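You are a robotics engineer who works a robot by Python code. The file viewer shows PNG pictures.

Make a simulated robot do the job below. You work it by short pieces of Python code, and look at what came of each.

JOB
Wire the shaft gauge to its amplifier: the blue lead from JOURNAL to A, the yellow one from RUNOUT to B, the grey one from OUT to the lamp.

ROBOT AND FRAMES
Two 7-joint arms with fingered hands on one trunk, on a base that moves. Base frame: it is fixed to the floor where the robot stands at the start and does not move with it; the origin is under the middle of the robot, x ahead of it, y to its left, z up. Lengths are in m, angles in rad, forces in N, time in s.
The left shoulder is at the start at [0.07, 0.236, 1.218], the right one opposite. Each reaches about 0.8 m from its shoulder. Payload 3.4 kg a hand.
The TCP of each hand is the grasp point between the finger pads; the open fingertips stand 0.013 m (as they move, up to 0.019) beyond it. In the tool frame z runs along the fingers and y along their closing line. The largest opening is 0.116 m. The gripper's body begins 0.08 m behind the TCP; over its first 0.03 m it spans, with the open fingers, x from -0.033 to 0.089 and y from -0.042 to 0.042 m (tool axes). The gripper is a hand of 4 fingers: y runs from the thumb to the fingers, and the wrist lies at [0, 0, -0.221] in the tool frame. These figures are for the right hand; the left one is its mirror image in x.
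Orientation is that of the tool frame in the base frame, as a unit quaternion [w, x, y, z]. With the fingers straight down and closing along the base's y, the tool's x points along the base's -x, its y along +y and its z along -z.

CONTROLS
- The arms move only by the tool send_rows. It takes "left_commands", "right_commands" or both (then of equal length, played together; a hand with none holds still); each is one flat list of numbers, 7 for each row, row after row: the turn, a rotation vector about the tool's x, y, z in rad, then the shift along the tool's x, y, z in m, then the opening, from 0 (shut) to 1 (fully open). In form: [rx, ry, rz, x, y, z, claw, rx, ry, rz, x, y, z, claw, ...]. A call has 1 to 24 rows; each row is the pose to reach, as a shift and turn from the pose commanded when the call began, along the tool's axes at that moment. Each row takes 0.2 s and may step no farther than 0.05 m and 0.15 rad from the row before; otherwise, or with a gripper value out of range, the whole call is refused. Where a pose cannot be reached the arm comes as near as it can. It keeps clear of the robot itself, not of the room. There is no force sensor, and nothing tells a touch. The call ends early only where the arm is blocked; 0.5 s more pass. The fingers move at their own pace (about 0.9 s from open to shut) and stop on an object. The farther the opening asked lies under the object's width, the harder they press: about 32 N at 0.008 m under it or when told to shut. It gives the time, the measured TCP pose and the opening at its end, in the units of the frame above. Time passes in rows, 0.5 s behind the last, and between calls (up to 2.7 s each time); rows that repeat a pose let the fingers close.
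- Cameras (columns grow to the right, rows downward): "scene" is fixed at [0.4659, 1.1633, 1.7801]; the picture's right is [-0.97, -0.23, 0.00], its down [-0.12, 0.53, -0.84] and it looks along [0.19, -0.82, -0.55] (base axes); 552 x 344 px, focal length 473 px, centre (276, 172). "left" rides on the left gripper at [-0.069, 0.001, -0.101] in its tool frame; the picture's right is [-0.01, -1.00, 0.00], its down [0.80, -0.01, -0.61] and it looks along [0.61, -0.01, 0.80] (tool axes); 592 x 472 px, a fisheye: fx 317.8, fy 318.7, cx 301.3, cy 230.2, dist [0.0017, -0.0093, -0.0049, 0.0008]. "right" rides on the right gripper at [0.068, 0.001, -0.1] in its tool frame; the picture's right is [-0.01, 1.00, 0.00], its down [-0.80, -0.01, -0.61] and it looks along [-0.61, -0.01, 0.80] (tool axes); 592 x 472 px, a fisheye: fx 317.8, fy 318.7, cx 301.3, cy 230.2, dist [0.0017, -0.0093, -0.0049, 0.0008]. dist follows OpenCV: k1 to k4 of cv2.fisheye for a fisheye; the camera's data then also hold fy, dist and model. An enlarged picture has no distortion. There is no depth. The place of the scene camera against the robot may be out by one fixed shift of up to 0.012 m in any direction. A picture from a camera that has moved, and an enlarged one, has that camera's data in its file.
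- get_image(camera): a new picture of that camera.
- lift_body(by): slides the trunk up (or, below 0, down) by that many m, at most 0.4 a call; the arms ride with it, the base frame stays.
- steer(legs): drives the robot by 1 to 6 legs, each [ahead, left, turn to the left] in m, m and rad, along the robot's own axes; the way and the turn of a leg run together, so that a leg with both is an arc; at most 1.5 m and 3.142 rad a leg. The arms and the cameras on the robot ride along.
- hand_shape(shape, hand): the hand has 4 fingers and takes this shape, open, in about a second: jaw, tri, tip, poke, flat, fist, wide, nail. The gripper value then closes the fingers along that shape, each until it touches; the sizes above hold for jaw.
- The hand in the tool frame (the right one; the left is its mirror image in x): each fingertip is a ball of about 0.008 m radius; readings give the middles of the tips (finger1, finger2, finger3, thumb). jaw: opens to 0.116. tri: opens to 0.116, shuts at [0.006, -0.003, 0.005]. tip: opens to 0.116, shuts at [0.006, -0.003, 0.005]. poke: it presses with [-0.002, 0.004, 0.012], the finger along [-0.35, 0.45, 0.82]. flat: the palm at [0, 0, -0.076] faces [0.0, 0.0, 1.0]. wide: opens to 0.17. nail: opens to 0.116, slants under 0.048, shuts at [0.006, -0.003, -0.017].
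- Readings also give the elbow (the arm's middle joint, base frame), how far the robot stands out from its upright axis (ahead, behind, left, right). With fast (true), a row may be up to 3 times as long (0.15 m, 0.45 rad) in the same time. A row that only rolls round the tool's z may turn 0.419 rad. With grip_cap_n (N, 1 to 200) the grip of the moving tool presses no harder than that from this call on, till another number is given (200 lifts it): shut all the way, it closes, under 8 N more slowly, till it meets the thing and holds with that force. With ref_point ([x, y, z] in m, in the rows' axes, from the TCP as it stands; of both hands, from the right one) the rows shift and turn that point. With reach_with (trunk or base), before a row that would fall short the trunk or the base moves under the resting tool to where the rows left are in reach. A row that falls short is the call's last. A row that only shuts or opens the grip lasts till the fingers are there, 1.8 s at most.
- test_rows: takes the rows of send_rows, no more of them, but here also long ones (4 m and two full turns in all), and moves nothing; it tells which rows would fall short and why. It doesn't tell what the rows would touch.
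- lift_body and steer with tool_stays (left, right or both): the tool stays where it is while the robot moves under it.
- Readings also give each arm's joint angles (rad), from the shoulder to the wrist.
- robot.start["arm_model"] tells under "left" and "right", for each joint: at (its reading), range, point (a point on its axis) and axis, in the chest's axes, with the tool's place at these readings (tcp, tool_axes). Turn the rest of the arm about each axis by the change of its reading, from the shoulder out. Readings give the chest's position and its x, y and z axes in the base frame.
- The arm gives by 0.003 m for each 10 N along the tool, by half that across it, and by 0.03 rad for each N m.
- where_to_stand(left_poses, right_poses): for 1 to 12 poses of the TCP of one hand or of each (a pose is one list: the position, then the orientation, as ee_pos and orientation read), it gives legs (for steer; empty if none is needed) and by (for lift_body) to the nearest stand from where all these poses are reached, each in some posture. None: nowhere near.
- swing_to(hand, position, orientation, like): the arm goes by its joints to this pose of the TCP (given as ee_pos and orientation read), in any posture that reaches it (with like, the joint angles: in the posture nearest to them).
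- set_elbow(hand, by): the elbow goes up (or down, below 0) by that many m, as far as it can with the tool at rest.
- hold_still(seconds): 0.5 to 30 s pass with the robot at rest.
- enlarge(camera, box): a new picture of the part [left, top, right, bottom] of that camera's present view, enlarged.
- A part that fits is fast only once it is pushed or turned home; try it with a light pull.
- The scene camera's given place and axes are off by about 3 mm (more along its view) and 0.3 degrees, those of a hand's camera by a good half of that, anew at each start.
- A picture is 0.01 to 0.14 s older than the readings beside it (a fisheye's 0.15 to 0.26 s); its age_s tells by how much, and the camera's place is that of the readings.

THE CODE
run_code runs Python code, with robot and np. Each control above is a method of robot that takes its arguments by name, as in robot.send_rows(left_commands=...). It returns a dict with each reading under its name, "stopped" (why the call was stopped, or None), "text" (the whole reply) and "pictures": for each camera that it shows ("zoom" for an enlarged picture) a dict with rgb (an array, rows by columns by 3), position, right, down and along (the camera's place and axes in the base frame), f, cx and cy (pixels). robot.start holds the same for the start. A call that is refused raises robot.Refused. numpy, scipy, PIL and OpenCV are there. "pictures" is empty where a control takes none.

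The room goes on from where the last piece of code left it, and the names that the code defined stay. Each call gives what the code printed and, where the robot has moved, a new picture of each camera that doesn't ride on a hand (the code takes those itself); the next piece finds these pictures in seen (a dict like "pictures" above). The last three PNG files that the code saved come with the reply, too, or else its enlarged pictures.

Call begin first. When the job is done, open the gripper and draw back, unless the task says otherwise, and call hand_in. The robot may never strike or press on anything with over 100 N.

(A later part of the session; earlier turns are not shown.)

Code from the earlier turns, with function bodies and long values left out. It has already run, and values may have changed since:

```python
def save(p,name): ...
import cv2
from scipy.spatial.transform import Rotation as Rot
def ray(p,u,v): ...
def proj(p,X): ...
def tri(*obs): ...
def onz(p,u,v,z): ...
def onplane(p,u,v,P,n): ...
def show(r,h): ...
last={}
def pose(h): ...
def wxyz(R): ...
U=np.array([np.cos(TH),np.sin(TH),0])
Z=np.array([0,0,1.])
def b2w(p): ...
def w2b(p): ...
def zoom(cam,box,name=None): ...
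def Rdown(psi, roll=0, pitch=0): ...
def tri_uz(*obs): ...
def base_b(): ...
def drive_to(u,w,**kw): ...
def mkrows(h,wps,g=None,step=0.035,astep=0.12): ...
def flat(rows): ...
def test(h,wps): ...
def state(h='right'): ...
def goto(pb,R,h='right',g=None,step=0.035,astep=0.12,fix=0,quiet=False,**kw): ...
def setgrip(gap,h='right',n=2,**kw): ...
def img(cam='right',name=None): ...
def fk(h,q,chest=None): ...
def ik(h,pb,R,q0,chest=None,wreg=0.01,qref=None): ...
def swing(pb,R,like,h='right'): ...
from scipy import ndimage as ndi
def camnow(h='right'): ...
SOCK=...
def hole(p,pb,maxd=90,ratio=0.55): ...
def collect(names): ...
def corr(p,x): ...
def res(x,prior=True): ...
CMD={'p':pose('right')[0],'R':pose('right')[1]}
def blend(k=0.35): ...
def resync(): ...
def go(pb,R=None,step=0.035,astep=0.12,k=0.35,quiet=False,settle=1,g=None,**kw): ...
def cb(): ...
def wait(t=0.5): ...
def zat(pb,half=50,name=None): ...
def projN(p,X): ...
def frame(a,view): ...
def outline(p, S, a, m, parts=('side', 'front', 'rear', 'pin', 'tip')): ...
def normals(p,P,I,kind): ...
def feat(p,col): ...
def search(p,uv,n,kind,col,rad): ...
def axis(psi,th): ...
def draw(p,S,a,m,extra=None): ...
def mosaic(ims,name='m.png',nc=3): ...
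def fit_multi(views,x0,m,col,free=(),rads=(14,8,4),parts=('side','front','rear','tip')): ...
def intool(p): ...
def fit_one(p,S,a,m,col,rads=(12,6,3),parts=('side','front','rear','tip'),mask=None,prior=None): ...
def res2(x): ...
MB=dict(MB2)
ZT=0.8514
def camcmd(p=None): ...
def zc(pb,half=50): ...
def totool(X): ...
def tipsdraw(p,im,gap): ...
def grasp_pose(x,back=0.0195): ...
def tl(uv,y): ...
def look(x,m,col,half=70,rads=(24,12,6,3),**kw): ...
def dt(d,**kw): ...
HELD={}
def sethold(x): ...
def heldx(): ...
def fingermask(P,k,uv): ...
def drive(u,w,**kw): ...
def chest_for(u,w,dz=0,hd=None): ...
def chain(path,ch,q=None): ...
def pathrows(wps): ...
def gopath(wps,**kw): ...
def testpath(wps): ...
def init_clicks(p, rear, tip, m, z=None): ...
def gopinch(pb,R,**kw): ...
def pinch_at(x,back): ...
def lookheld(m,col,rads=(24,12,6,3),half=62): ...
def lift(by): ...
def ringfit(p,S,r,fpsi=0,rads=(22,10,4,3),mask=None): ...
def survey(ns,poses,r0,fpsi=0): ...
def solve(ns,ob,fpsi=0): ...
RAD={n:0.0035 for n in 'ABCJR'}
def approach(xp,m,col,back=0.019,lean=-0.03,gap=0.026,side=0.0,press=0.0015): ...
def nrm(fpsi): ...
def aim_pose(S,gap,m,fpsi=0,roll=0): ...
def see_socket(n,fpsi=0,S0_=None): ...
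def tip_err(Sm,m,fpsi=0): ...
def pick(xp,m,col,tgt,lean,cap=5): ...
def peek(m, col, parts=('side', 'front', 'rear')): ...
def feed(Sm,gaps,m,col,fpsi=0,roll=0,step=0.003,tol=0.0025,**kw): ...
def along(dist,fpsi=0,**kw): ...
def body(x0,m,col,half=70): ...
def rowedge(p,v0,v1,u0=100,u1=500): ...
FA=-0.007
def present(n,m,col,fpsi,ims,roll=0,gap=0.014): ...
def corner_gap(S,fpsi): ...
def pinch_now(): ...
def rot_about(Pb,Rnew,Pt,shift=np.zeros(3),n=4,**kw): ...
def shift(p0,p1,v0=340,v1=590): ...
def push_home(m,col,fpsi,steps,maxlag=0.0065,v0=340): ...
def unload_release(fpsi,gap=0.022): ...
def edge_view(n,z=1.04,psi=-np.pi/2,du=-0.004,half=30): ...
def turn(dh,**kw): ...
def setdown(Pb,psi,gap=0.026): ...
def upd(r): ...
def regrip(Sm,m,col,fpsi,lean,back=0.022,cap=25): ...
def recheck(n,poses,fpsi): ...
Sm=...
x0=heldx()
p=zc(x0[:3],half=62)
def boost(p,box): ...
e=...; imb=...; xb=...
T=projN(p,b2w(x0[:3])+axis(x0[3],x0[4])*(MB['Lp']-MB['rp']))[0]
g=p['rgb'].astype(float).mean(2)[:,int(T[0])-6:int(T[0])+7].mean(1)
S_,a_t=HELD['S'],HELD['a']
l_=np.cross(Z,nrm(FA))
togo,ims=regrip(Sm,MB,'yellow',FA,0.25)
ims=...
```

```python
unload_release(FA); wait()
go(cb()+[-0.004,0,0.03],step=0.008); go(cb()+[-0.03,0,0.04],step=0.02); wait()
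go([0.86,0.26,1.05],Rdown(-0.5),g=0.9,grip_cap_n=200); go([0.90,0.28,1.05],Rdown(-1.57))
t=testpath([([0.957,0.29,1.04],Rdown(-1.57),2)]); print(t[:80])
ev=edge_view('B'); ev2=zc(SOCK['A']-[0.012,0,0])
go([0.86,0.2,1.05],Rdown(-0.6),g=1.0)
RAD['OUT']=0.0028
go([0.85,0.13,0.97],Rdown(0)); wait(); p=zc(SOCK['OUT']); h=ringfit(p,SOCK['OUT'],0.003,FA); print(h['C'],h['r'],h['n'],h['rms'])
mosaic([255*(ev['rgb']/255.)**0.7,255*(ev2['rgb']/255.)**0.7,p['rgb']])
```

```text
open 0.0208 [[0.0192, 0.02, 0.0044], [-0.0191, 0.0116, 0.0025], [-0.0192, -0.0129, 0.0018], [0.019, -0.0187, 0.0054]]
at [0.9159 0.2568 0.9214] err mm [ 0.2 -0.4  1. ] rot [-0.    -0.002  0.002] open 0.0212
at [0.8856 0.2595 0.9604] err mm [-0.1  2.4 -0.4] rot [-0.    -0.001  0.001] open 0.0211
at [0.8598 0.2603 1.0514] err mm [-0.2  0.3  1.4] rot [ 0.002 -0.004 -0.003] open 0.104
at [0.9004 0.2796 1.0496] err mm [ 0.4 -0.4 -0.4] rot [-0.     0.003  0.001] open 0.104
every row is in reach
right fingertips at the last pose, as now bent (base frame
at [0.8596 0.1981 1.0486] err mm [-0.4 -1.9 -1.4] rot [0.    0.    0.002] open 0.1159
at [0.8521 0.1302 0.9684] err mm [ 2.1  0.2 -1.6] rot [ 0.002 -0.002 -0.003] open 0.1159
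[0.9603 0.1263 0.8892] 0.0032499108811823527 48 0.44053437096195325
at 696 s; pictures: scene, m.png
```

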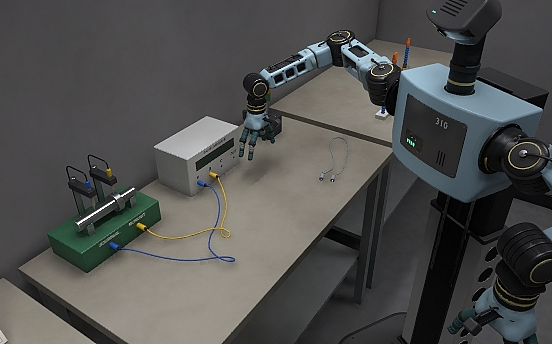

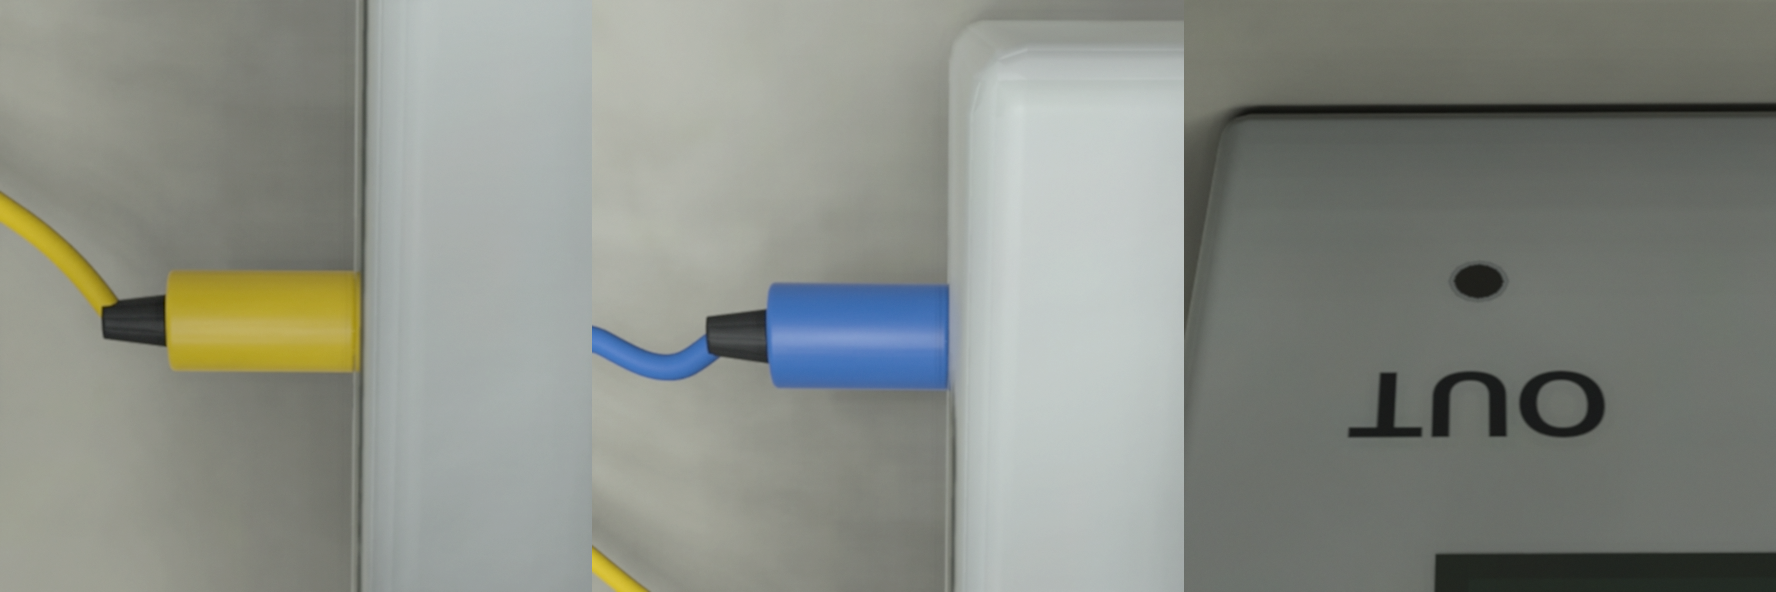

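```python
RAD['OUT']=0.00325
go([0.80,0.13,1.08],Rdown(0)); drive(0.215,-0.03); state()
go([0.80,0.10,1.04],Rdown(0))
ob=survey(['OUT','C'],[([0.85,0.16,0.97],Rdown(0)),([0.87,0.13,0.905],Rdown(0)),([0.88,0.16,0.98],Rdown(0)),([0.87,0.08,0.92],Rdown(0)),([0.87,0.16,0.92],Rdown(0,0,0.2)),([0.82,0.15,0.90],Rdown(0))],RAD,FA)
keep=dict(SOCK); kr=dict(RAD); solve(['OUT','C'],ob,FA); print(keep['OUT'],keep['C'])
go([0.82,0.0,0.98],Rdown(0)); go([0.85,-0.15,0.95],Rdown(0)); wait(); state()
pf=camcmd(img()); pl=zc([0.963,-0.15,0.89],half=70); mosaic([pf['rgb'],255*(pl['rgb']/255.)**0.6])
```

```text
at [0.7998 0.1278 1.0803] err mm [-0.2 -2.2  0.3] rot [ 0.    -0.002 -0.003] open 0.1159
base [ 0.2183 -0.0292  1.054 ] cmd-meas mm [ 4.8319 -0.9818 -0.295 ]
right b [ 0.8017 -0.0207  1.0804] open 0.1159 q [1.351, 1.988, -1.292, 2.04, 1.684, -1.597, -0.452] elb [ 0.6434 -0.2835  1.2917]
at [0.7986 0.1007 1.0386] err mm [-1.4  0.7 -1.4] rot [0.002 0.    0.001] open 0.1159
OUT [0.9588 0.1261 0.8919] sd [1.0421 0.284  0.933 ] r mm [3.21  3.223 3.208 3.223 3.222]
C [0.9596 0.1956 0.8916] sd [1.0544 0.4543 0.9439] r mm [3.658 3.664 3.659 3.678]
chi2 4.1098404236130595 12
[0.9603 0.1265 0.8905] [0.9608 0.1965 0.8905]
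at [0.821  0.0011 0.9787] err mm [ 1.   1.1 -1.3] rot [-0.004 -0.001 -0.001] open 0.1159
at [ 0.8477 -0.1501  0.9519] err mm [-2.3 -0.1  1.9] rot [-0.004 -0.001 -0.001] open 0.1159
right b [ 0.8477 -0.1501  0.952 ] open 0.1159 q [1.086, 2.119, -1.621, 1.794, 1.728, -1.065, -0.888] elb [ 0.6211 -0.2952  1.3157]
at 715 s; pictures: scene, m.png
```

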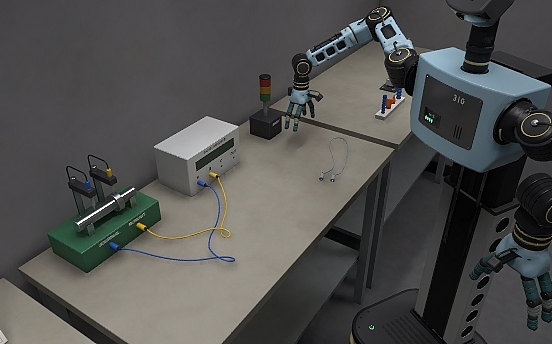

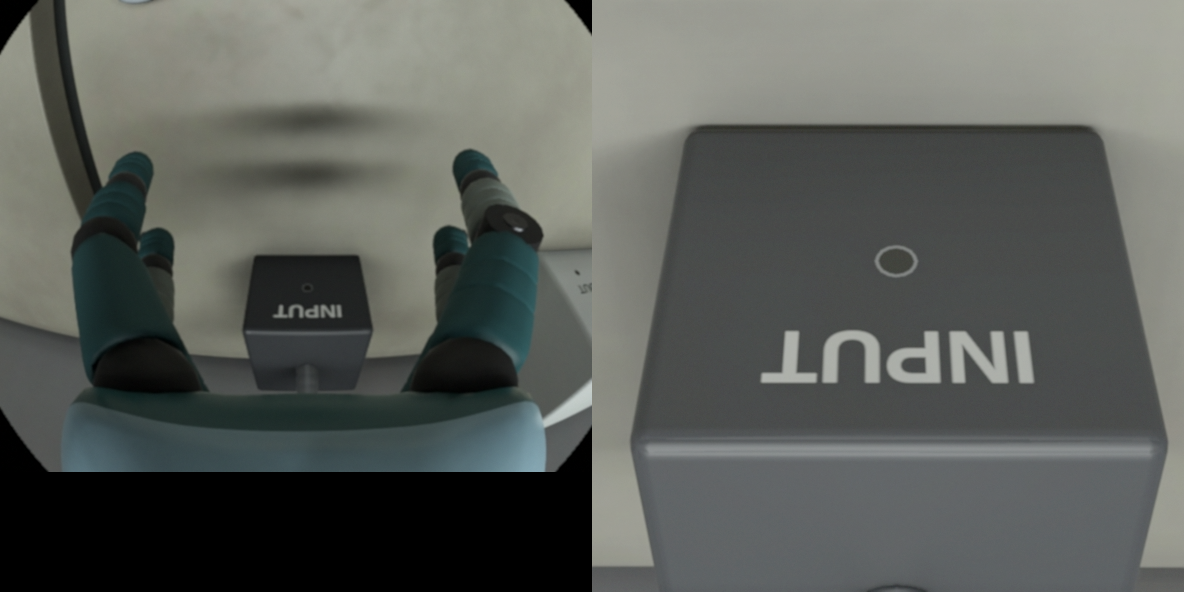

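```python
SOCK['OUT']=np.array([0.9598,0.1262,0.8910]); RAD['OUT']=3.235e-3; SOCK['C']=keep['C']
SOCK['L']=w2b(onplane(pl,896-592,261,b2w([0.963,0,0]),U)); RAD['L']=3.235e-3; print(SOCK['L'])
a=w2b(onz(pl,700-592,126,ZT)); b=w2b(onz(pl,1090-592,126,ZT)); FL=-(b-a)[0]/(b-a)[1]; print(a,b,FL, 'top',w2b(onplane(pl,305,445,b2w([0.963,0,0]),U)))
ob=survey(['L'],[([0.85,-0.15,0.97],Rdown(0)),([0.88,-0.15,0.905],Rdown(0)),([0.88,-0.15,0.98],Rdown(0)),([0.87,-0.10,0.92],Rdown(0)),([0.87,-0.20,0.92],Rdown(0)),([0.83,-0.15,0.90],Rdown(0))],RAD,FL)
solve(['L'],ob,FL)
go([0.78,-0.08,1.0],Rdown(0.6))
plan=[([0.68,-0.02,0.93],Rdown(1.9),4),([0.66,-0.01,0.864],Rdown(1.9),2),([0.63,-0.02,0.864],Rdown(1.9),1)]
print(testpath(plan)); state()
```

```text
[ 0.963  -0.1481  0.8858]
[ 0.9584 -0.1893  0.8514] [ 0.9593 -0.1064  0.8514] -0.00986873640154994 top [ 0.963  -0.1485  0.9265]
L [ 0.957  -0.1481  0.8916] sd [1.0115 0.2527 0.8893] r mm [3.203 3.256 3.212 3.23  3.228 3.236]
chi2 3.0766880016321667 9
at [ 0.7787 -0.0801  0.9991] err mm [-1.3 -0.1 -0.9] rot [-0.005 -0.003  0.004] open 0.1159
every row is in reach
right fingertips at the last pose, as now bent (base frame): [[0.519, -0.253, 0.858], [0.519, -0.215, 0.858], [0.651, -0.218, 0.859], [0.65, -0.256, 0.858]]
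right b [ 0.7787 -0.0801  0.9991] open 0.1159 q [1.079, 2.201, -1.435, 2.157, 1.663, -1.194, -1.161] elb [ 0.6051 -0.3055  1.3305]
at 727 s; pictures: scene, 1056_zoom.png, 1059_zoom.png, 1062_zoom.png
```

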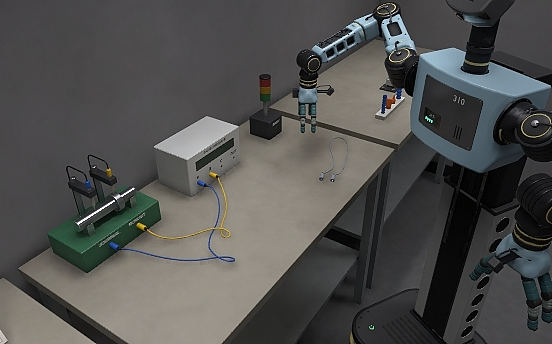

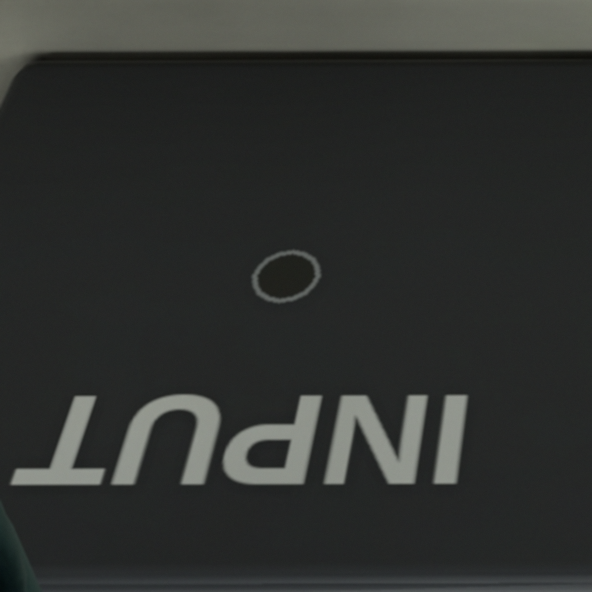

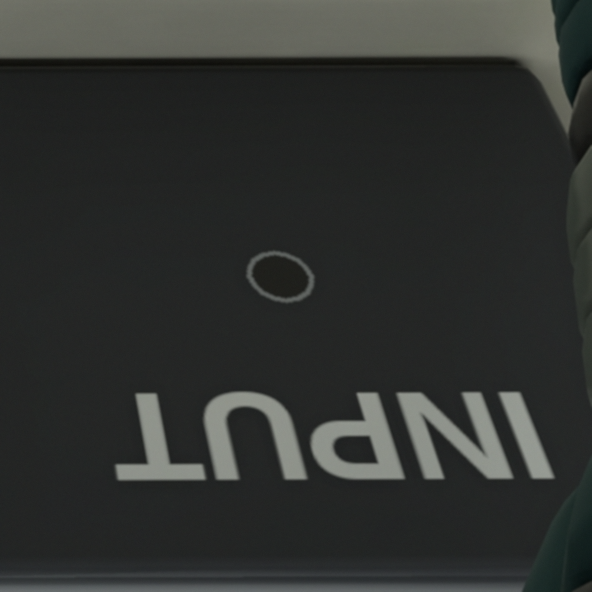

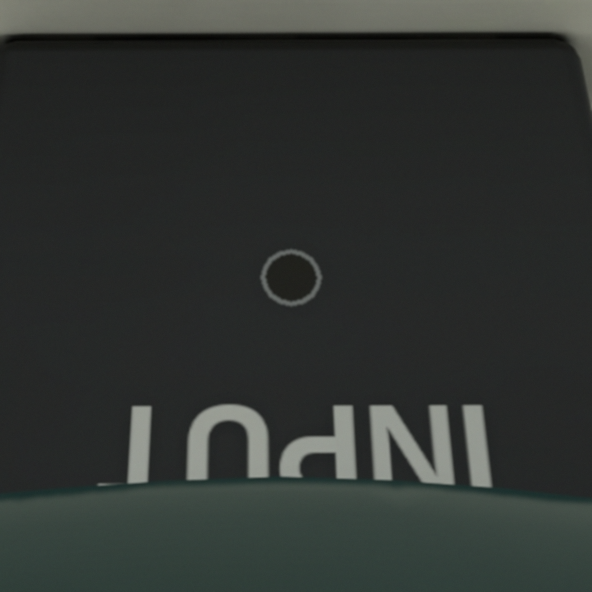

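```python
SOCK['L']=np.array([0.9575,-0.1481,0.8912]); RAD['L']=3.235e-3; FL=-0.008
GV=[]; c0=np.array([0.655,0.022,0.8587])
for pb,psi,roll in [([0.68,-0.02,0.92],1.9,0),([0.69,0.03,0.91],1.0,0),([0.665,0.04,0.91],1.9,0),([0.665,-0.005,0.895],1.9,0)]:
    r=go(pb,Rdown(psi,roll))
    if r['stopped']: break
    wait(); GV.append(zc(c0,half=70))
state(); mosaic([255*(g['rgb']/255.)**0.8 for g in GV]+[img()['rgb']])
```

```text
at [ 0.6791 -0.019   0.9183] err mm [-0.9  1.  -1.7] rot [-0.002 -0.004 -0.002] open 0.1159
at [0.6906 0.0298 0.9104] err mm [ 0.6 -0.2  0.4] rot [ 0.001 -0.004  0.   ] open 0.1159
at [0.6647 0.0413 0.9097] err mm [-0.3  1.3 -0.3] rot [0.001 0.002 0.003] open 0.1159
at [ 0.6653 -0.0036  0.8937] err mm [ 0.3  1.4 -1.3] rot [0.001 0.002 0.001] open 0.1159
right b [ 0.665  -0.0037  0.8939] open 0.1159 q [0.925, 1.873, -1.621, 2.398, 1.166, -0.99, -1.775] elb [ 0.6688 -0.255   1.2929]
at 737 s; pictures: scene, m.png
```

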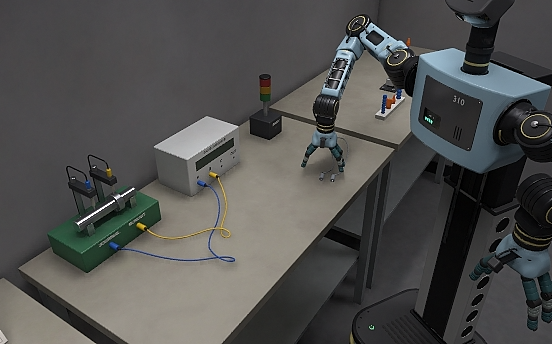

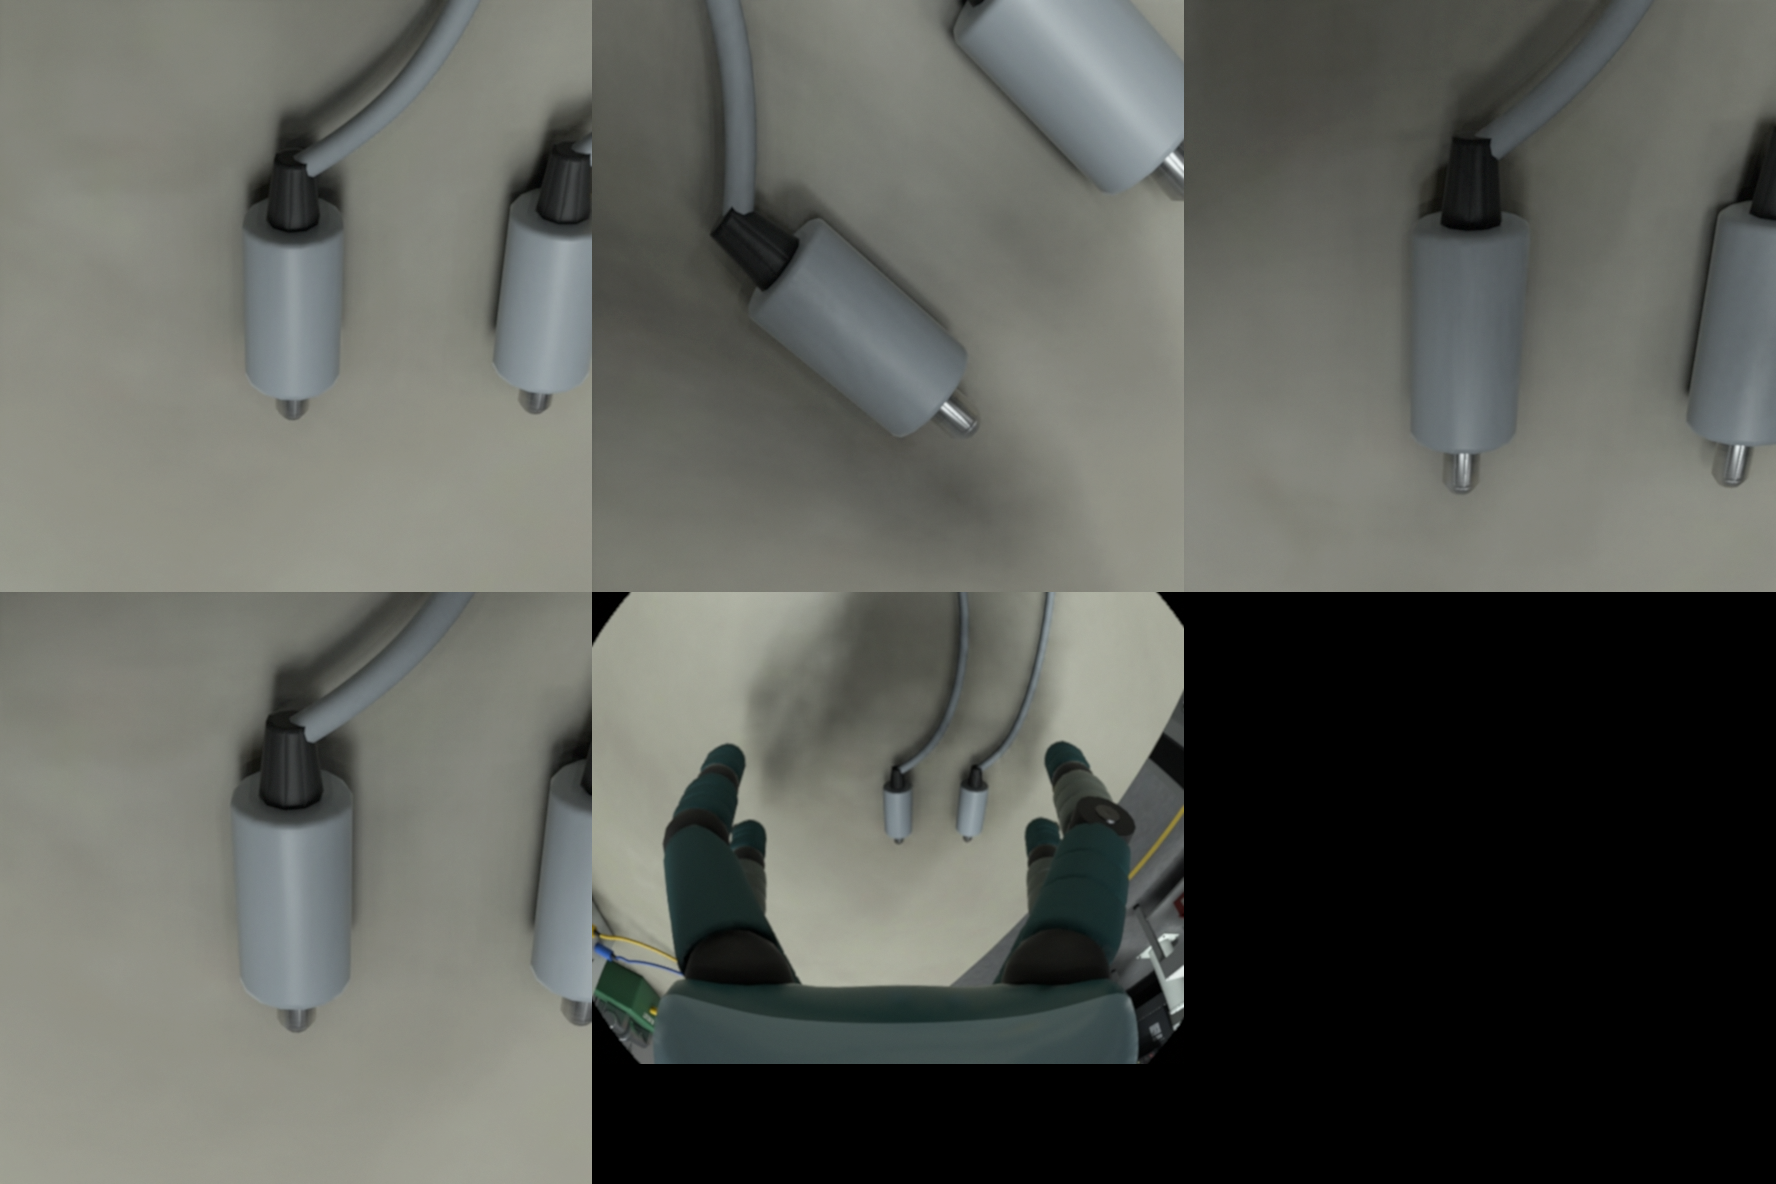

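```python
def feat(p,col):
    key='feat'+col
    if key not in p:
        I=ndi.gaussian_filter(p['rgb'].astype(float),(1,1,0)); R_,G_,B_=I[...,0],I[...,1],I[...,2]
        p[key]={'blue':B_-R_,'yellow':R_-B_,'grey':2.5*(B_-R_),'lum':I.mean(2)}[col]
    return p[key]
MG=dict(MB); MG.update(rp=0.0027,Lp=0.0085)
x0=init_clicks(GV[3],(288,720-592),(297,1014-592),MG,z=0.8587); print(x0)
xs=[];ims=[]
for g in GV:
    xg,im,e=fit_one(g,b2w(x0[:3]),axis(x0[3],0),MG,'grey',rads=(24,12,6,3),parts=('side','front','rear'),prior=np.array([.01,.01,.01,.3,.005])); print(xg,e); xs.append(xg)
xg,MG2,off,ims=fit_multi(GV,np.mean(xs,0),MG,'grey',free=('rb','Lb','Lp'),rads=(18,10,5,3)); print(xg,MG2,off*1e3)
mosaic(ims,nc=2)
```

```text
[0.65   0.0358 0.8587 1.9235 0.    ]
[0.6503 0.0339 0.8608 1.9227 0.0017] 0.41371870598212107
[0.6496 0.0345 0.8585 1.9213 0.0004] 0.4951803154538656
[0.6497 0.0354 0.8596 1.9161 0.0003] 0.5313331575260113
[0.6505 0.0348 0.8594 1.9171 0.0013] 0.41596776259204893
[0.6497 0.0354 0.8586 1.9185 0.0253] {'rb': np.float64(0.007351221948022071), 'Lb': np.float64(0.028553389525019512), 'rp': 0.0027, 'Lp': np.float64(0.008722282375747946), 'c': 0.001} [[-0.0459  0.0627  0.2565]
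 [-0.2979 -0.5073 -0.4687]
 [-0.1685  0.493   0.2817]
 [ 0.5107 -0.0484 -0.0697]]
at 737 s; pictures: m.png
```

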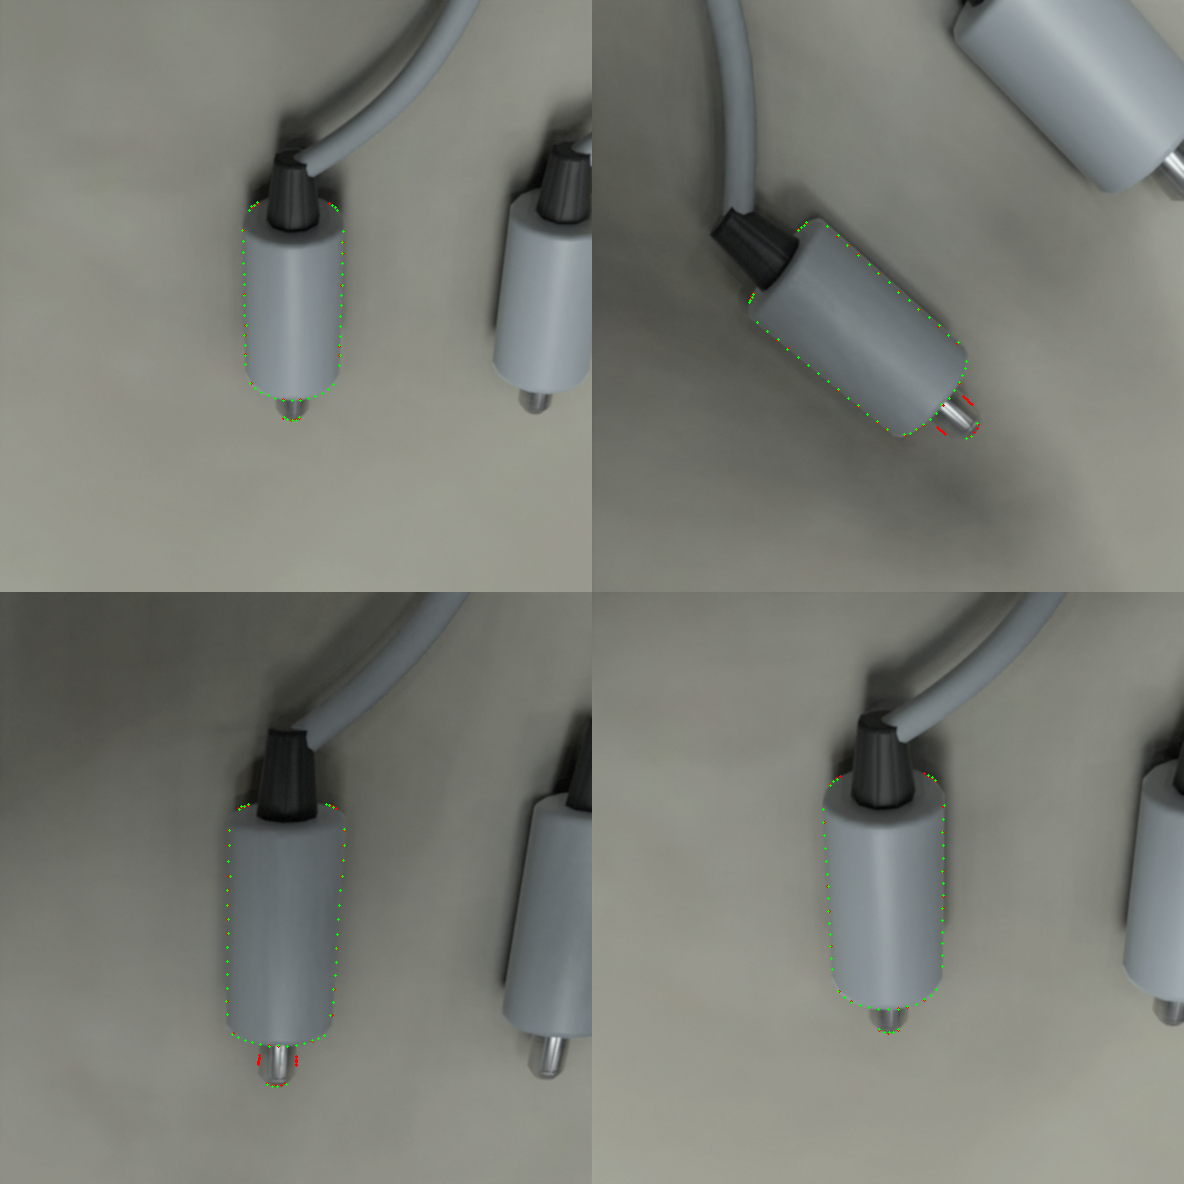

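```python
MG=dict(MB); MG.update(rb=0.00733,Lb=0.0284,rp=0.0027,Lp=0.0089)
xp=np.r_[xg[:4],0.0]
t=testpath([([0.663,0.0,0.864],Rdown(1.92,0,-0.04),2),([0.68,0.02,0.90],Rdown(1.7),2),([0.76,0.08,0.905],Rdown(0.9),4),([0.84,0.125,0.897],Rdown(0.1,0.3),4),([0.88,0.123,0.896],Rdown(0,0.63),3),([0.93,0.123,0.896],Rdown(0,0.63,-0.05),2)]); print(t)
if t.startswith('every'):
    xp,ims,tgt=approach(xp,MG,'grey',gap=0.020,back=0.021,lean=-0.05)
    ims=pick(xp,MG,'grey',tgt,-0.05,cap=6)
    mosaic(ims+[img()['rgb']],nc=2)
```

```text
every row is in reach
right fingertips at the last pose, as now bent (base frame): [[0.917, -0.148, 0.933], [0.953, -0.16, 0.931], [0.916, -0.26, 0.853], [0.88, -0.248, 0.855]]
open 0.0181 [[0.0188, 0.0168, 0.0046], [-0.0192, 0.0171, 0.0053], [-0.0199, -0.0181, 0.005], [0.0194, -0.018, 0.0046]]
plug [0.6499 0.0349 0.8593 1.9218 0.0002] res 0.54 | tool mm [-39.9   0.1  23.2] axis [-0.999  0.003 -0.049]
plug [0.6493 0.0363 0.8585 1.9187 0.0078] res 0.6 | tool mm [-41.9  -0.3  11.5] axis [-0.998 -0.002 -0.059]
plug [0.6476 0.0371 0.8564 1.93   0.0057] res 0.58 | tool mm [-41.4   1.3   4.8] axis [-0.998  0.011 -0.056]
open 0.0 [[0.0191, 0.0089, 0.0052], [-0.019, 0.0142, 0.0038], [-0.0187, -0.0114, 0.0043], [0.0184, -0.0016, 0.0058]]
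plug [ 0.6482  0.0365  0.8576  1.9505 -0.0038] res 0.41 | tool mm [-40.6   1.    3.6] axis [-0.998  0.032 -0.046]
t 746.6 plug [ 0.6483  0.0366  0.8733  1.9387 -0.0055] res 0.55 | back 22.1 y 0.4 z 5.4 mm, yaw 0.020 pitch 0.044
at 747 s; pictures: scene, m.png
```

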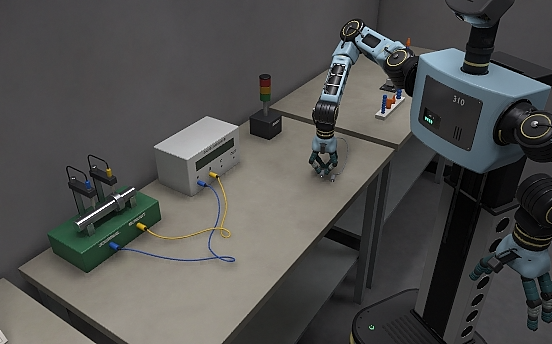

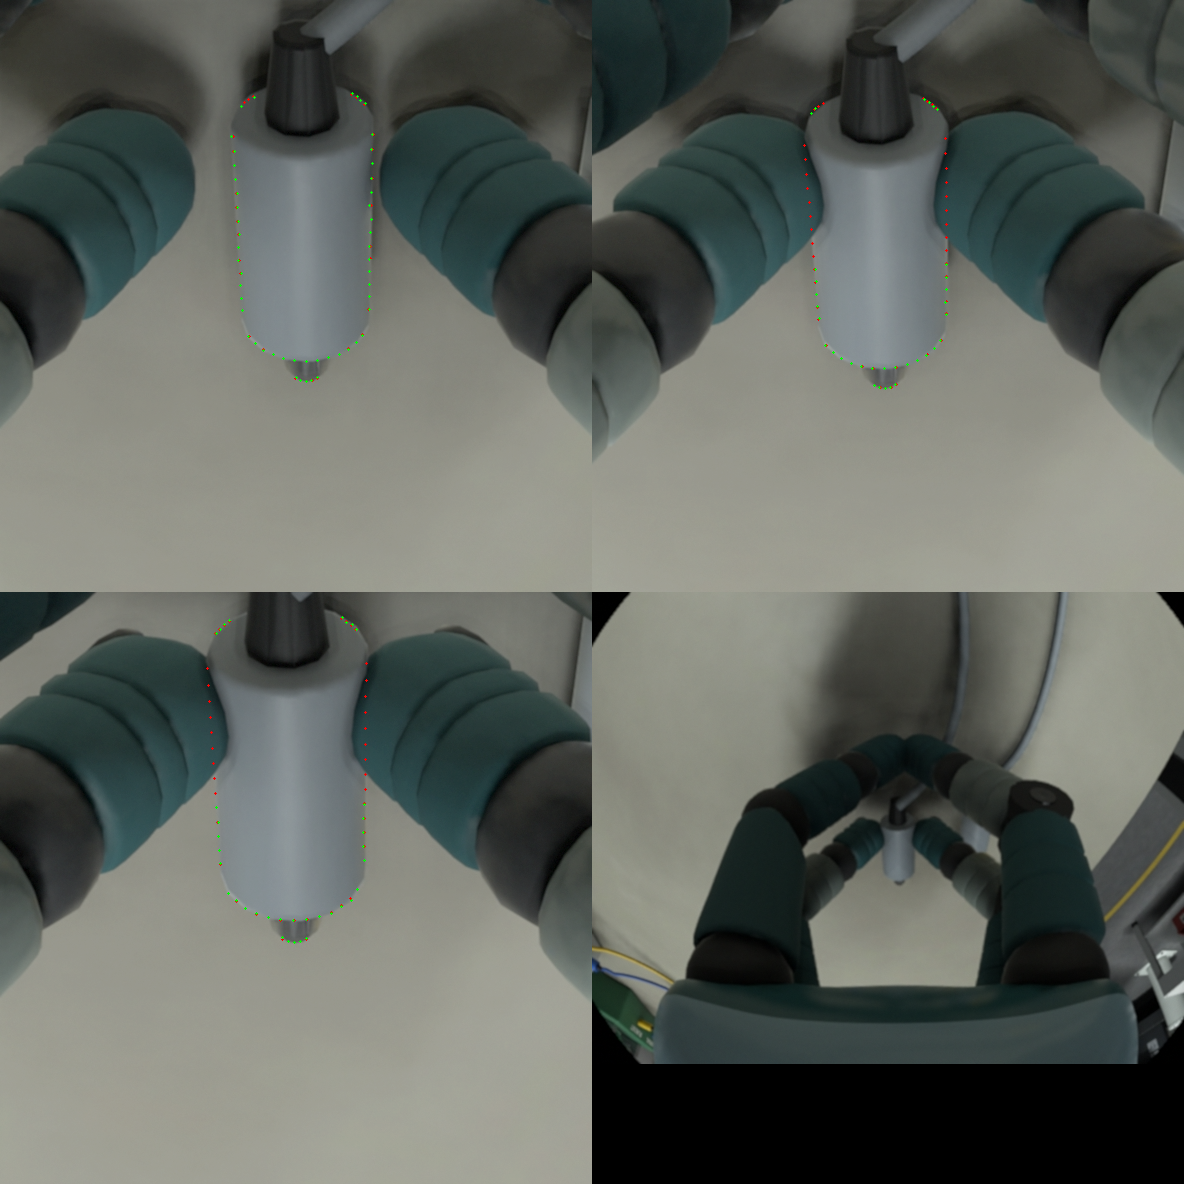

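```python
ims=[]
gopath([([0.68,0.02,0.895],Rdown(1.7,0,-0.04),3),([0.76,0.08,0.90],Rdown(0.9,0,-0.04),10),([0.81,0.12,0.90],Rdown(0.15,0.3,-0.04),9)])
pb,R=aim_pose(SOCK['OUT'],0.075,MG,FA,0.63); go(pb,R,step=0.012,astep=0.08); wait()
x,im,p=lookheld(MG,'grey',rads=(12,6,3)); ims.append(im)
pb,R=aim_pose(SOCK['OUT'],0.014,MG,FA,0.63); go(pb,R,step=0.012,astep=0.08); wait()
x0=heldx(); p=zc(x0[:3],half=62); ims.append(draw(p,b2w(x0[:3]),axis(x0[3],x0[4]),MG))
Sm,im2,h=see_socket('OUT',FA); tip_err(Sm,MG,FA); ims.append(im2)
def box_pos():
    c=np.array([w2b(CMD['p']+CMD['R'].apply([-0.052,y,z])) for y in(-0.009,0.009) for z in(-0.092,-0.125)]); print('box u max %.4f w max %.4f z'%(c[:,0].max(),c[:,1].max()),c[:,2].min())
box_pos(); corner_gap(Sm,FA)
mosaic(ims+[boost(p,(200,230,400,420)),img()['rgb'],zoom('scene',[200,120,290,190])['rgb']])
```

```text
right b [0.8115 0.1199 0.9005] open 0.0 q [0.958, 1.555, -1.408, 1.707, 1.726, -0.888, -0.63] elb [ 0.7124 -0.1927  1.2454]
at [0.8356 0.1224 0.8959] err mm [ 0.5 -1.  -0.1] rot [ 0.001  0.003 -0.004] open 0.0
t 753.7 plug [ 0.8759  0.1274  0.8898  0.0075 -0.0137] res 0.45 | back 21.9 y 0.4 z 6.5 mm, yaw 0.026 pitch 0.025
at [0.8962 0.1225 0.8976] err mm [ 0.1 -0.1  0.9] rot [-0.002  0.     0.005] open 0.0
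socket OUT [0.9586 0.1249 0.8895] vs map mm [-1.2 -1.3 -1.5] depth map 166.9 size 165.7 n 48 rms 0.60
tip: gap 12.8 side 1.4 up 1.8 mm; yaw 0.002 pitch -0.000
box u max 0.9511 w max 0.0751 z 0.964180029090453
{'box': 7.4, 'palm': 25.8, 'knuckle': 29.3}
at 756 s; pictures: scene, m.png
```

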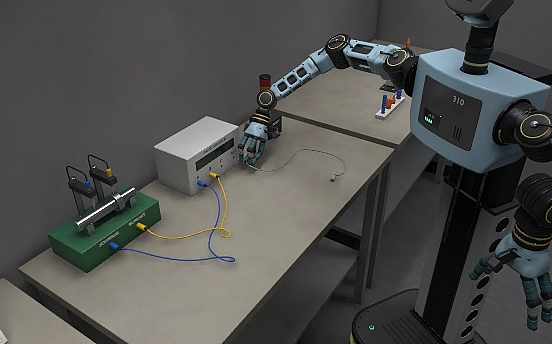

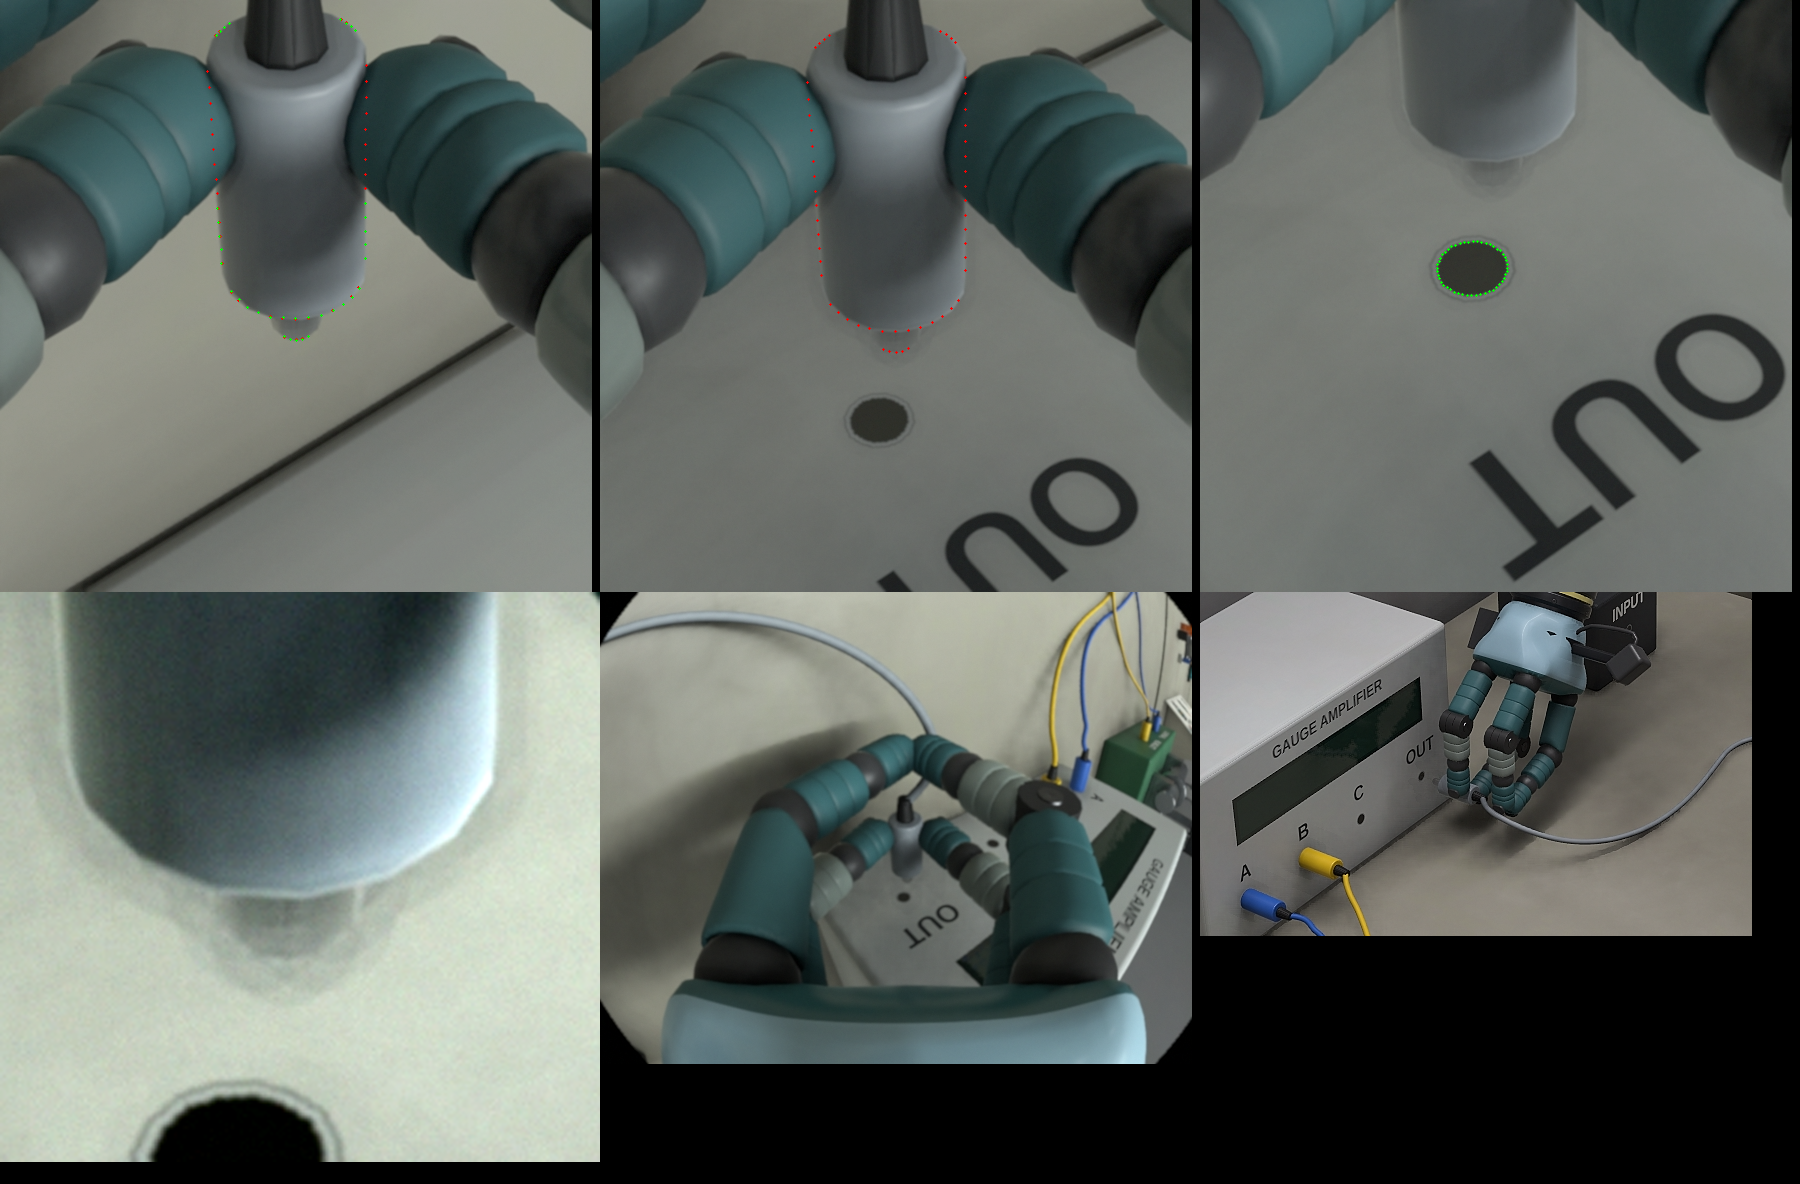

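```python
def zfix(): return camcmd(zoom('right',[236,190,368,322]))
def match(p0,p1,box,rad=45):
    a=p0['rgb'].astype(np.float32).mean(2); b=p1['rgb'].astype(np.float32).mean(2); hp=lambda g: g-cv2.GaussianBlur(g,(0,0),15)
    a,b=hp(a),np.pad(hp(b),rad); T=a[box[1]:box[3],box[0]:box[2]]
    r=cv2.matchTemplate(b[box[1]:box[3]+2*rad,box[0]:box[2]+2*rad],T,cv2.TM_CCOEFF_NORMED); _,mx,_,loc=cv2.minMaxLoc(r)
    return loc[0]-rad,loc[1]-rad,round(mx,2)
def over(p,m):
    x=heldx(); return draw(p,b2w(x[:3]),axis(x[3],x[4]),m)
pb,R=aim_pose(Sm,0.011,MG,FA,0.63); go(pb,R,step=0.003,k=0); wait()
Sm2,im2,h=see_socket('OUT',FA,Sm); tip_err(Sm2,MG,FA); Sm=(Sm+2*Sm2)/3
P0=zfix(); ims=[over(P0,MG)]
for g in [0.004,0.0,-0.003]:
    pb,R=aim_pose(Sm,g,MG,FA,0.63); go(pb,R,step=0.002,k=0,quiet=True); wait(); p=zfix(); ims.append(over(p,MG))
    mm=match(P0,p,(235,30,365,160)); print(g,'plug px',mm,'lag',np.round(w2b(pose('right')[0]-CMD['p'])*1e3,1))
    if abs(mm[1])>12: break
mosaic(ims,nc=2)
```

```text
at [0.8971 0.1208 0.8951] err mm [-0.9 -0.5 -0. ] rot [-0.002  0.     0.005] open 0.0
socket OUT [0.9592 0.1252 0.8899] vs map mm [-0.6 -1.  -1.1] depth map 165.1 size 164.4 n 48 rms 0.62
tip: gap 11.5 side -0.3 up -0.4 mm; yaw -0.000 pitch -0.000
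0.004 plug px (0, 0, 1.0) lag [ 0.1  0.3 -0.5]
0.0 plug px (0, -2, 0.97) lag [-0.4 -1.2 -0. ]
-0.003 plug px (0, -7, 0.95) lag [-1.1  0.2  0.6]
at 762 s; pictures: scene, m.png
```

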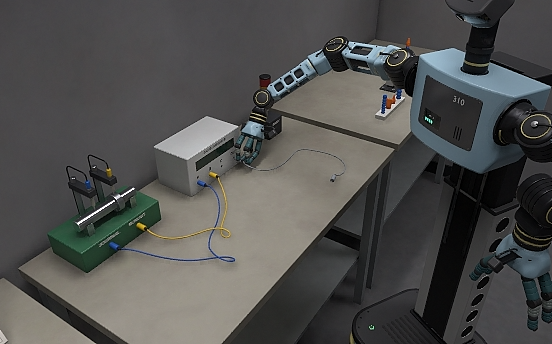

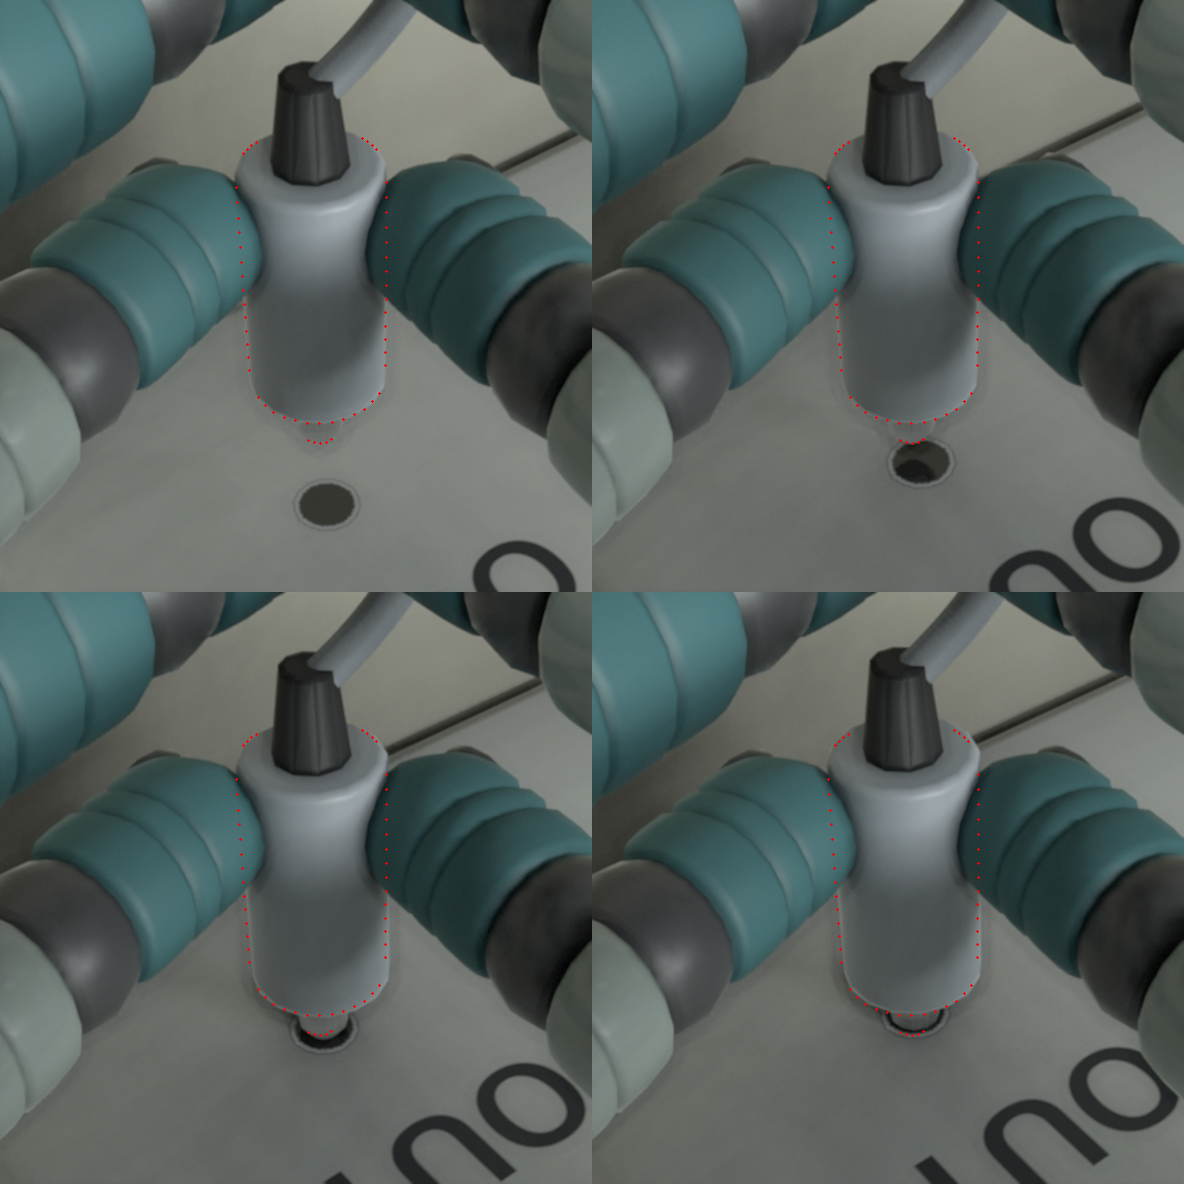

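```python
def push2(steps,fpsi,facebox,m,maxlag=0.0075,ims=None):
    ims=[] if ims is None else ims; p0=pp=zfix()
    for d in steps:
        r=along(d,fpsi,step=0.001,k=0,quiet=True); wait(); p=zfix(); ims.append(over(p,m))
        mp=match(p0,p,(255,50,365,190)); mf=match(pp,p,facebox); pp=p; lag=(CMD['p']-pose('right')[0])@nrm(fpsi)
        print('t',last['time_s'],'step %.1f plug px'%(d*1e3),mp,'face px',mf,'lag',np.round(w2b(pose('right')[0]-CMD['p'])*1e3,1))
        if r['stopped'] or mp[1]<-24 or lag>maxlag: print('stop'); break
    return ims
ims=push2([0.002],FA,(380,470,580,570),MG)
upd(robot.send_rows(right_commands=[0,0,0,0,0,0,0.0]*3,grip_cap_n=25)); ims.append(over(zfix(),MG))
ims=push2([0.002,0.002,0.0015,0.0015,0.0015,0.0015,0.0015],FA,(380,450,580,560),MG,ims=ims); box_pos(); corner_gap(Sm,FA)
mosaic([cv2.resize(i,(480,480)) for i in ims],nc=3)
```

```text
t 762.8 step 2.0 plug px (2, -1, 0.98) face px (-6, -6, 0.99) lag [-1.6  0.2  0.1]
t 764.7 step 2.0 plug px (0, -3, 0.99) face px (2, -8, 0.96) lag [-3.2  0.6  1. ]
t 766.1 step 2.0 plug px (0, -4, 0.99) face px (-1, -2, 0.99) lag [-4.3  1.3 -0.4]
t 767.3 step 1.5 plug px (1, -5, 0.98) face px (-6, -9, 0.98) lag [-5.2  0.4  1.9]
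t 768.9 step 1.5 plug px (1, -6, 0.99) face px (3, -5, 0.98) lag [-5.9 -0.1  1.4]
t 770.1 step 1.5 plug px (0, -4, 0.94) face px (1, -20, 0.95) lag [-3.8  1.2  2.3]
t 771.2 step 1.5 plug px (-1, -5, 0.93) face px (4, -8, 0.97) lag [-4.9  0.3  1.8]
t 772.4 step 1.5 plug px (-1, -6, 0.93) face px (-1, -6, 0.98) lag [-6.1  0.   2.2]
box u max 0.9806 w max 0.0737 z 0.9625994142892828
{'box': -21.8, 'palm': -3.5, 'knuckle': -0.1}
at 772 s; pictures: scene, m.png
```

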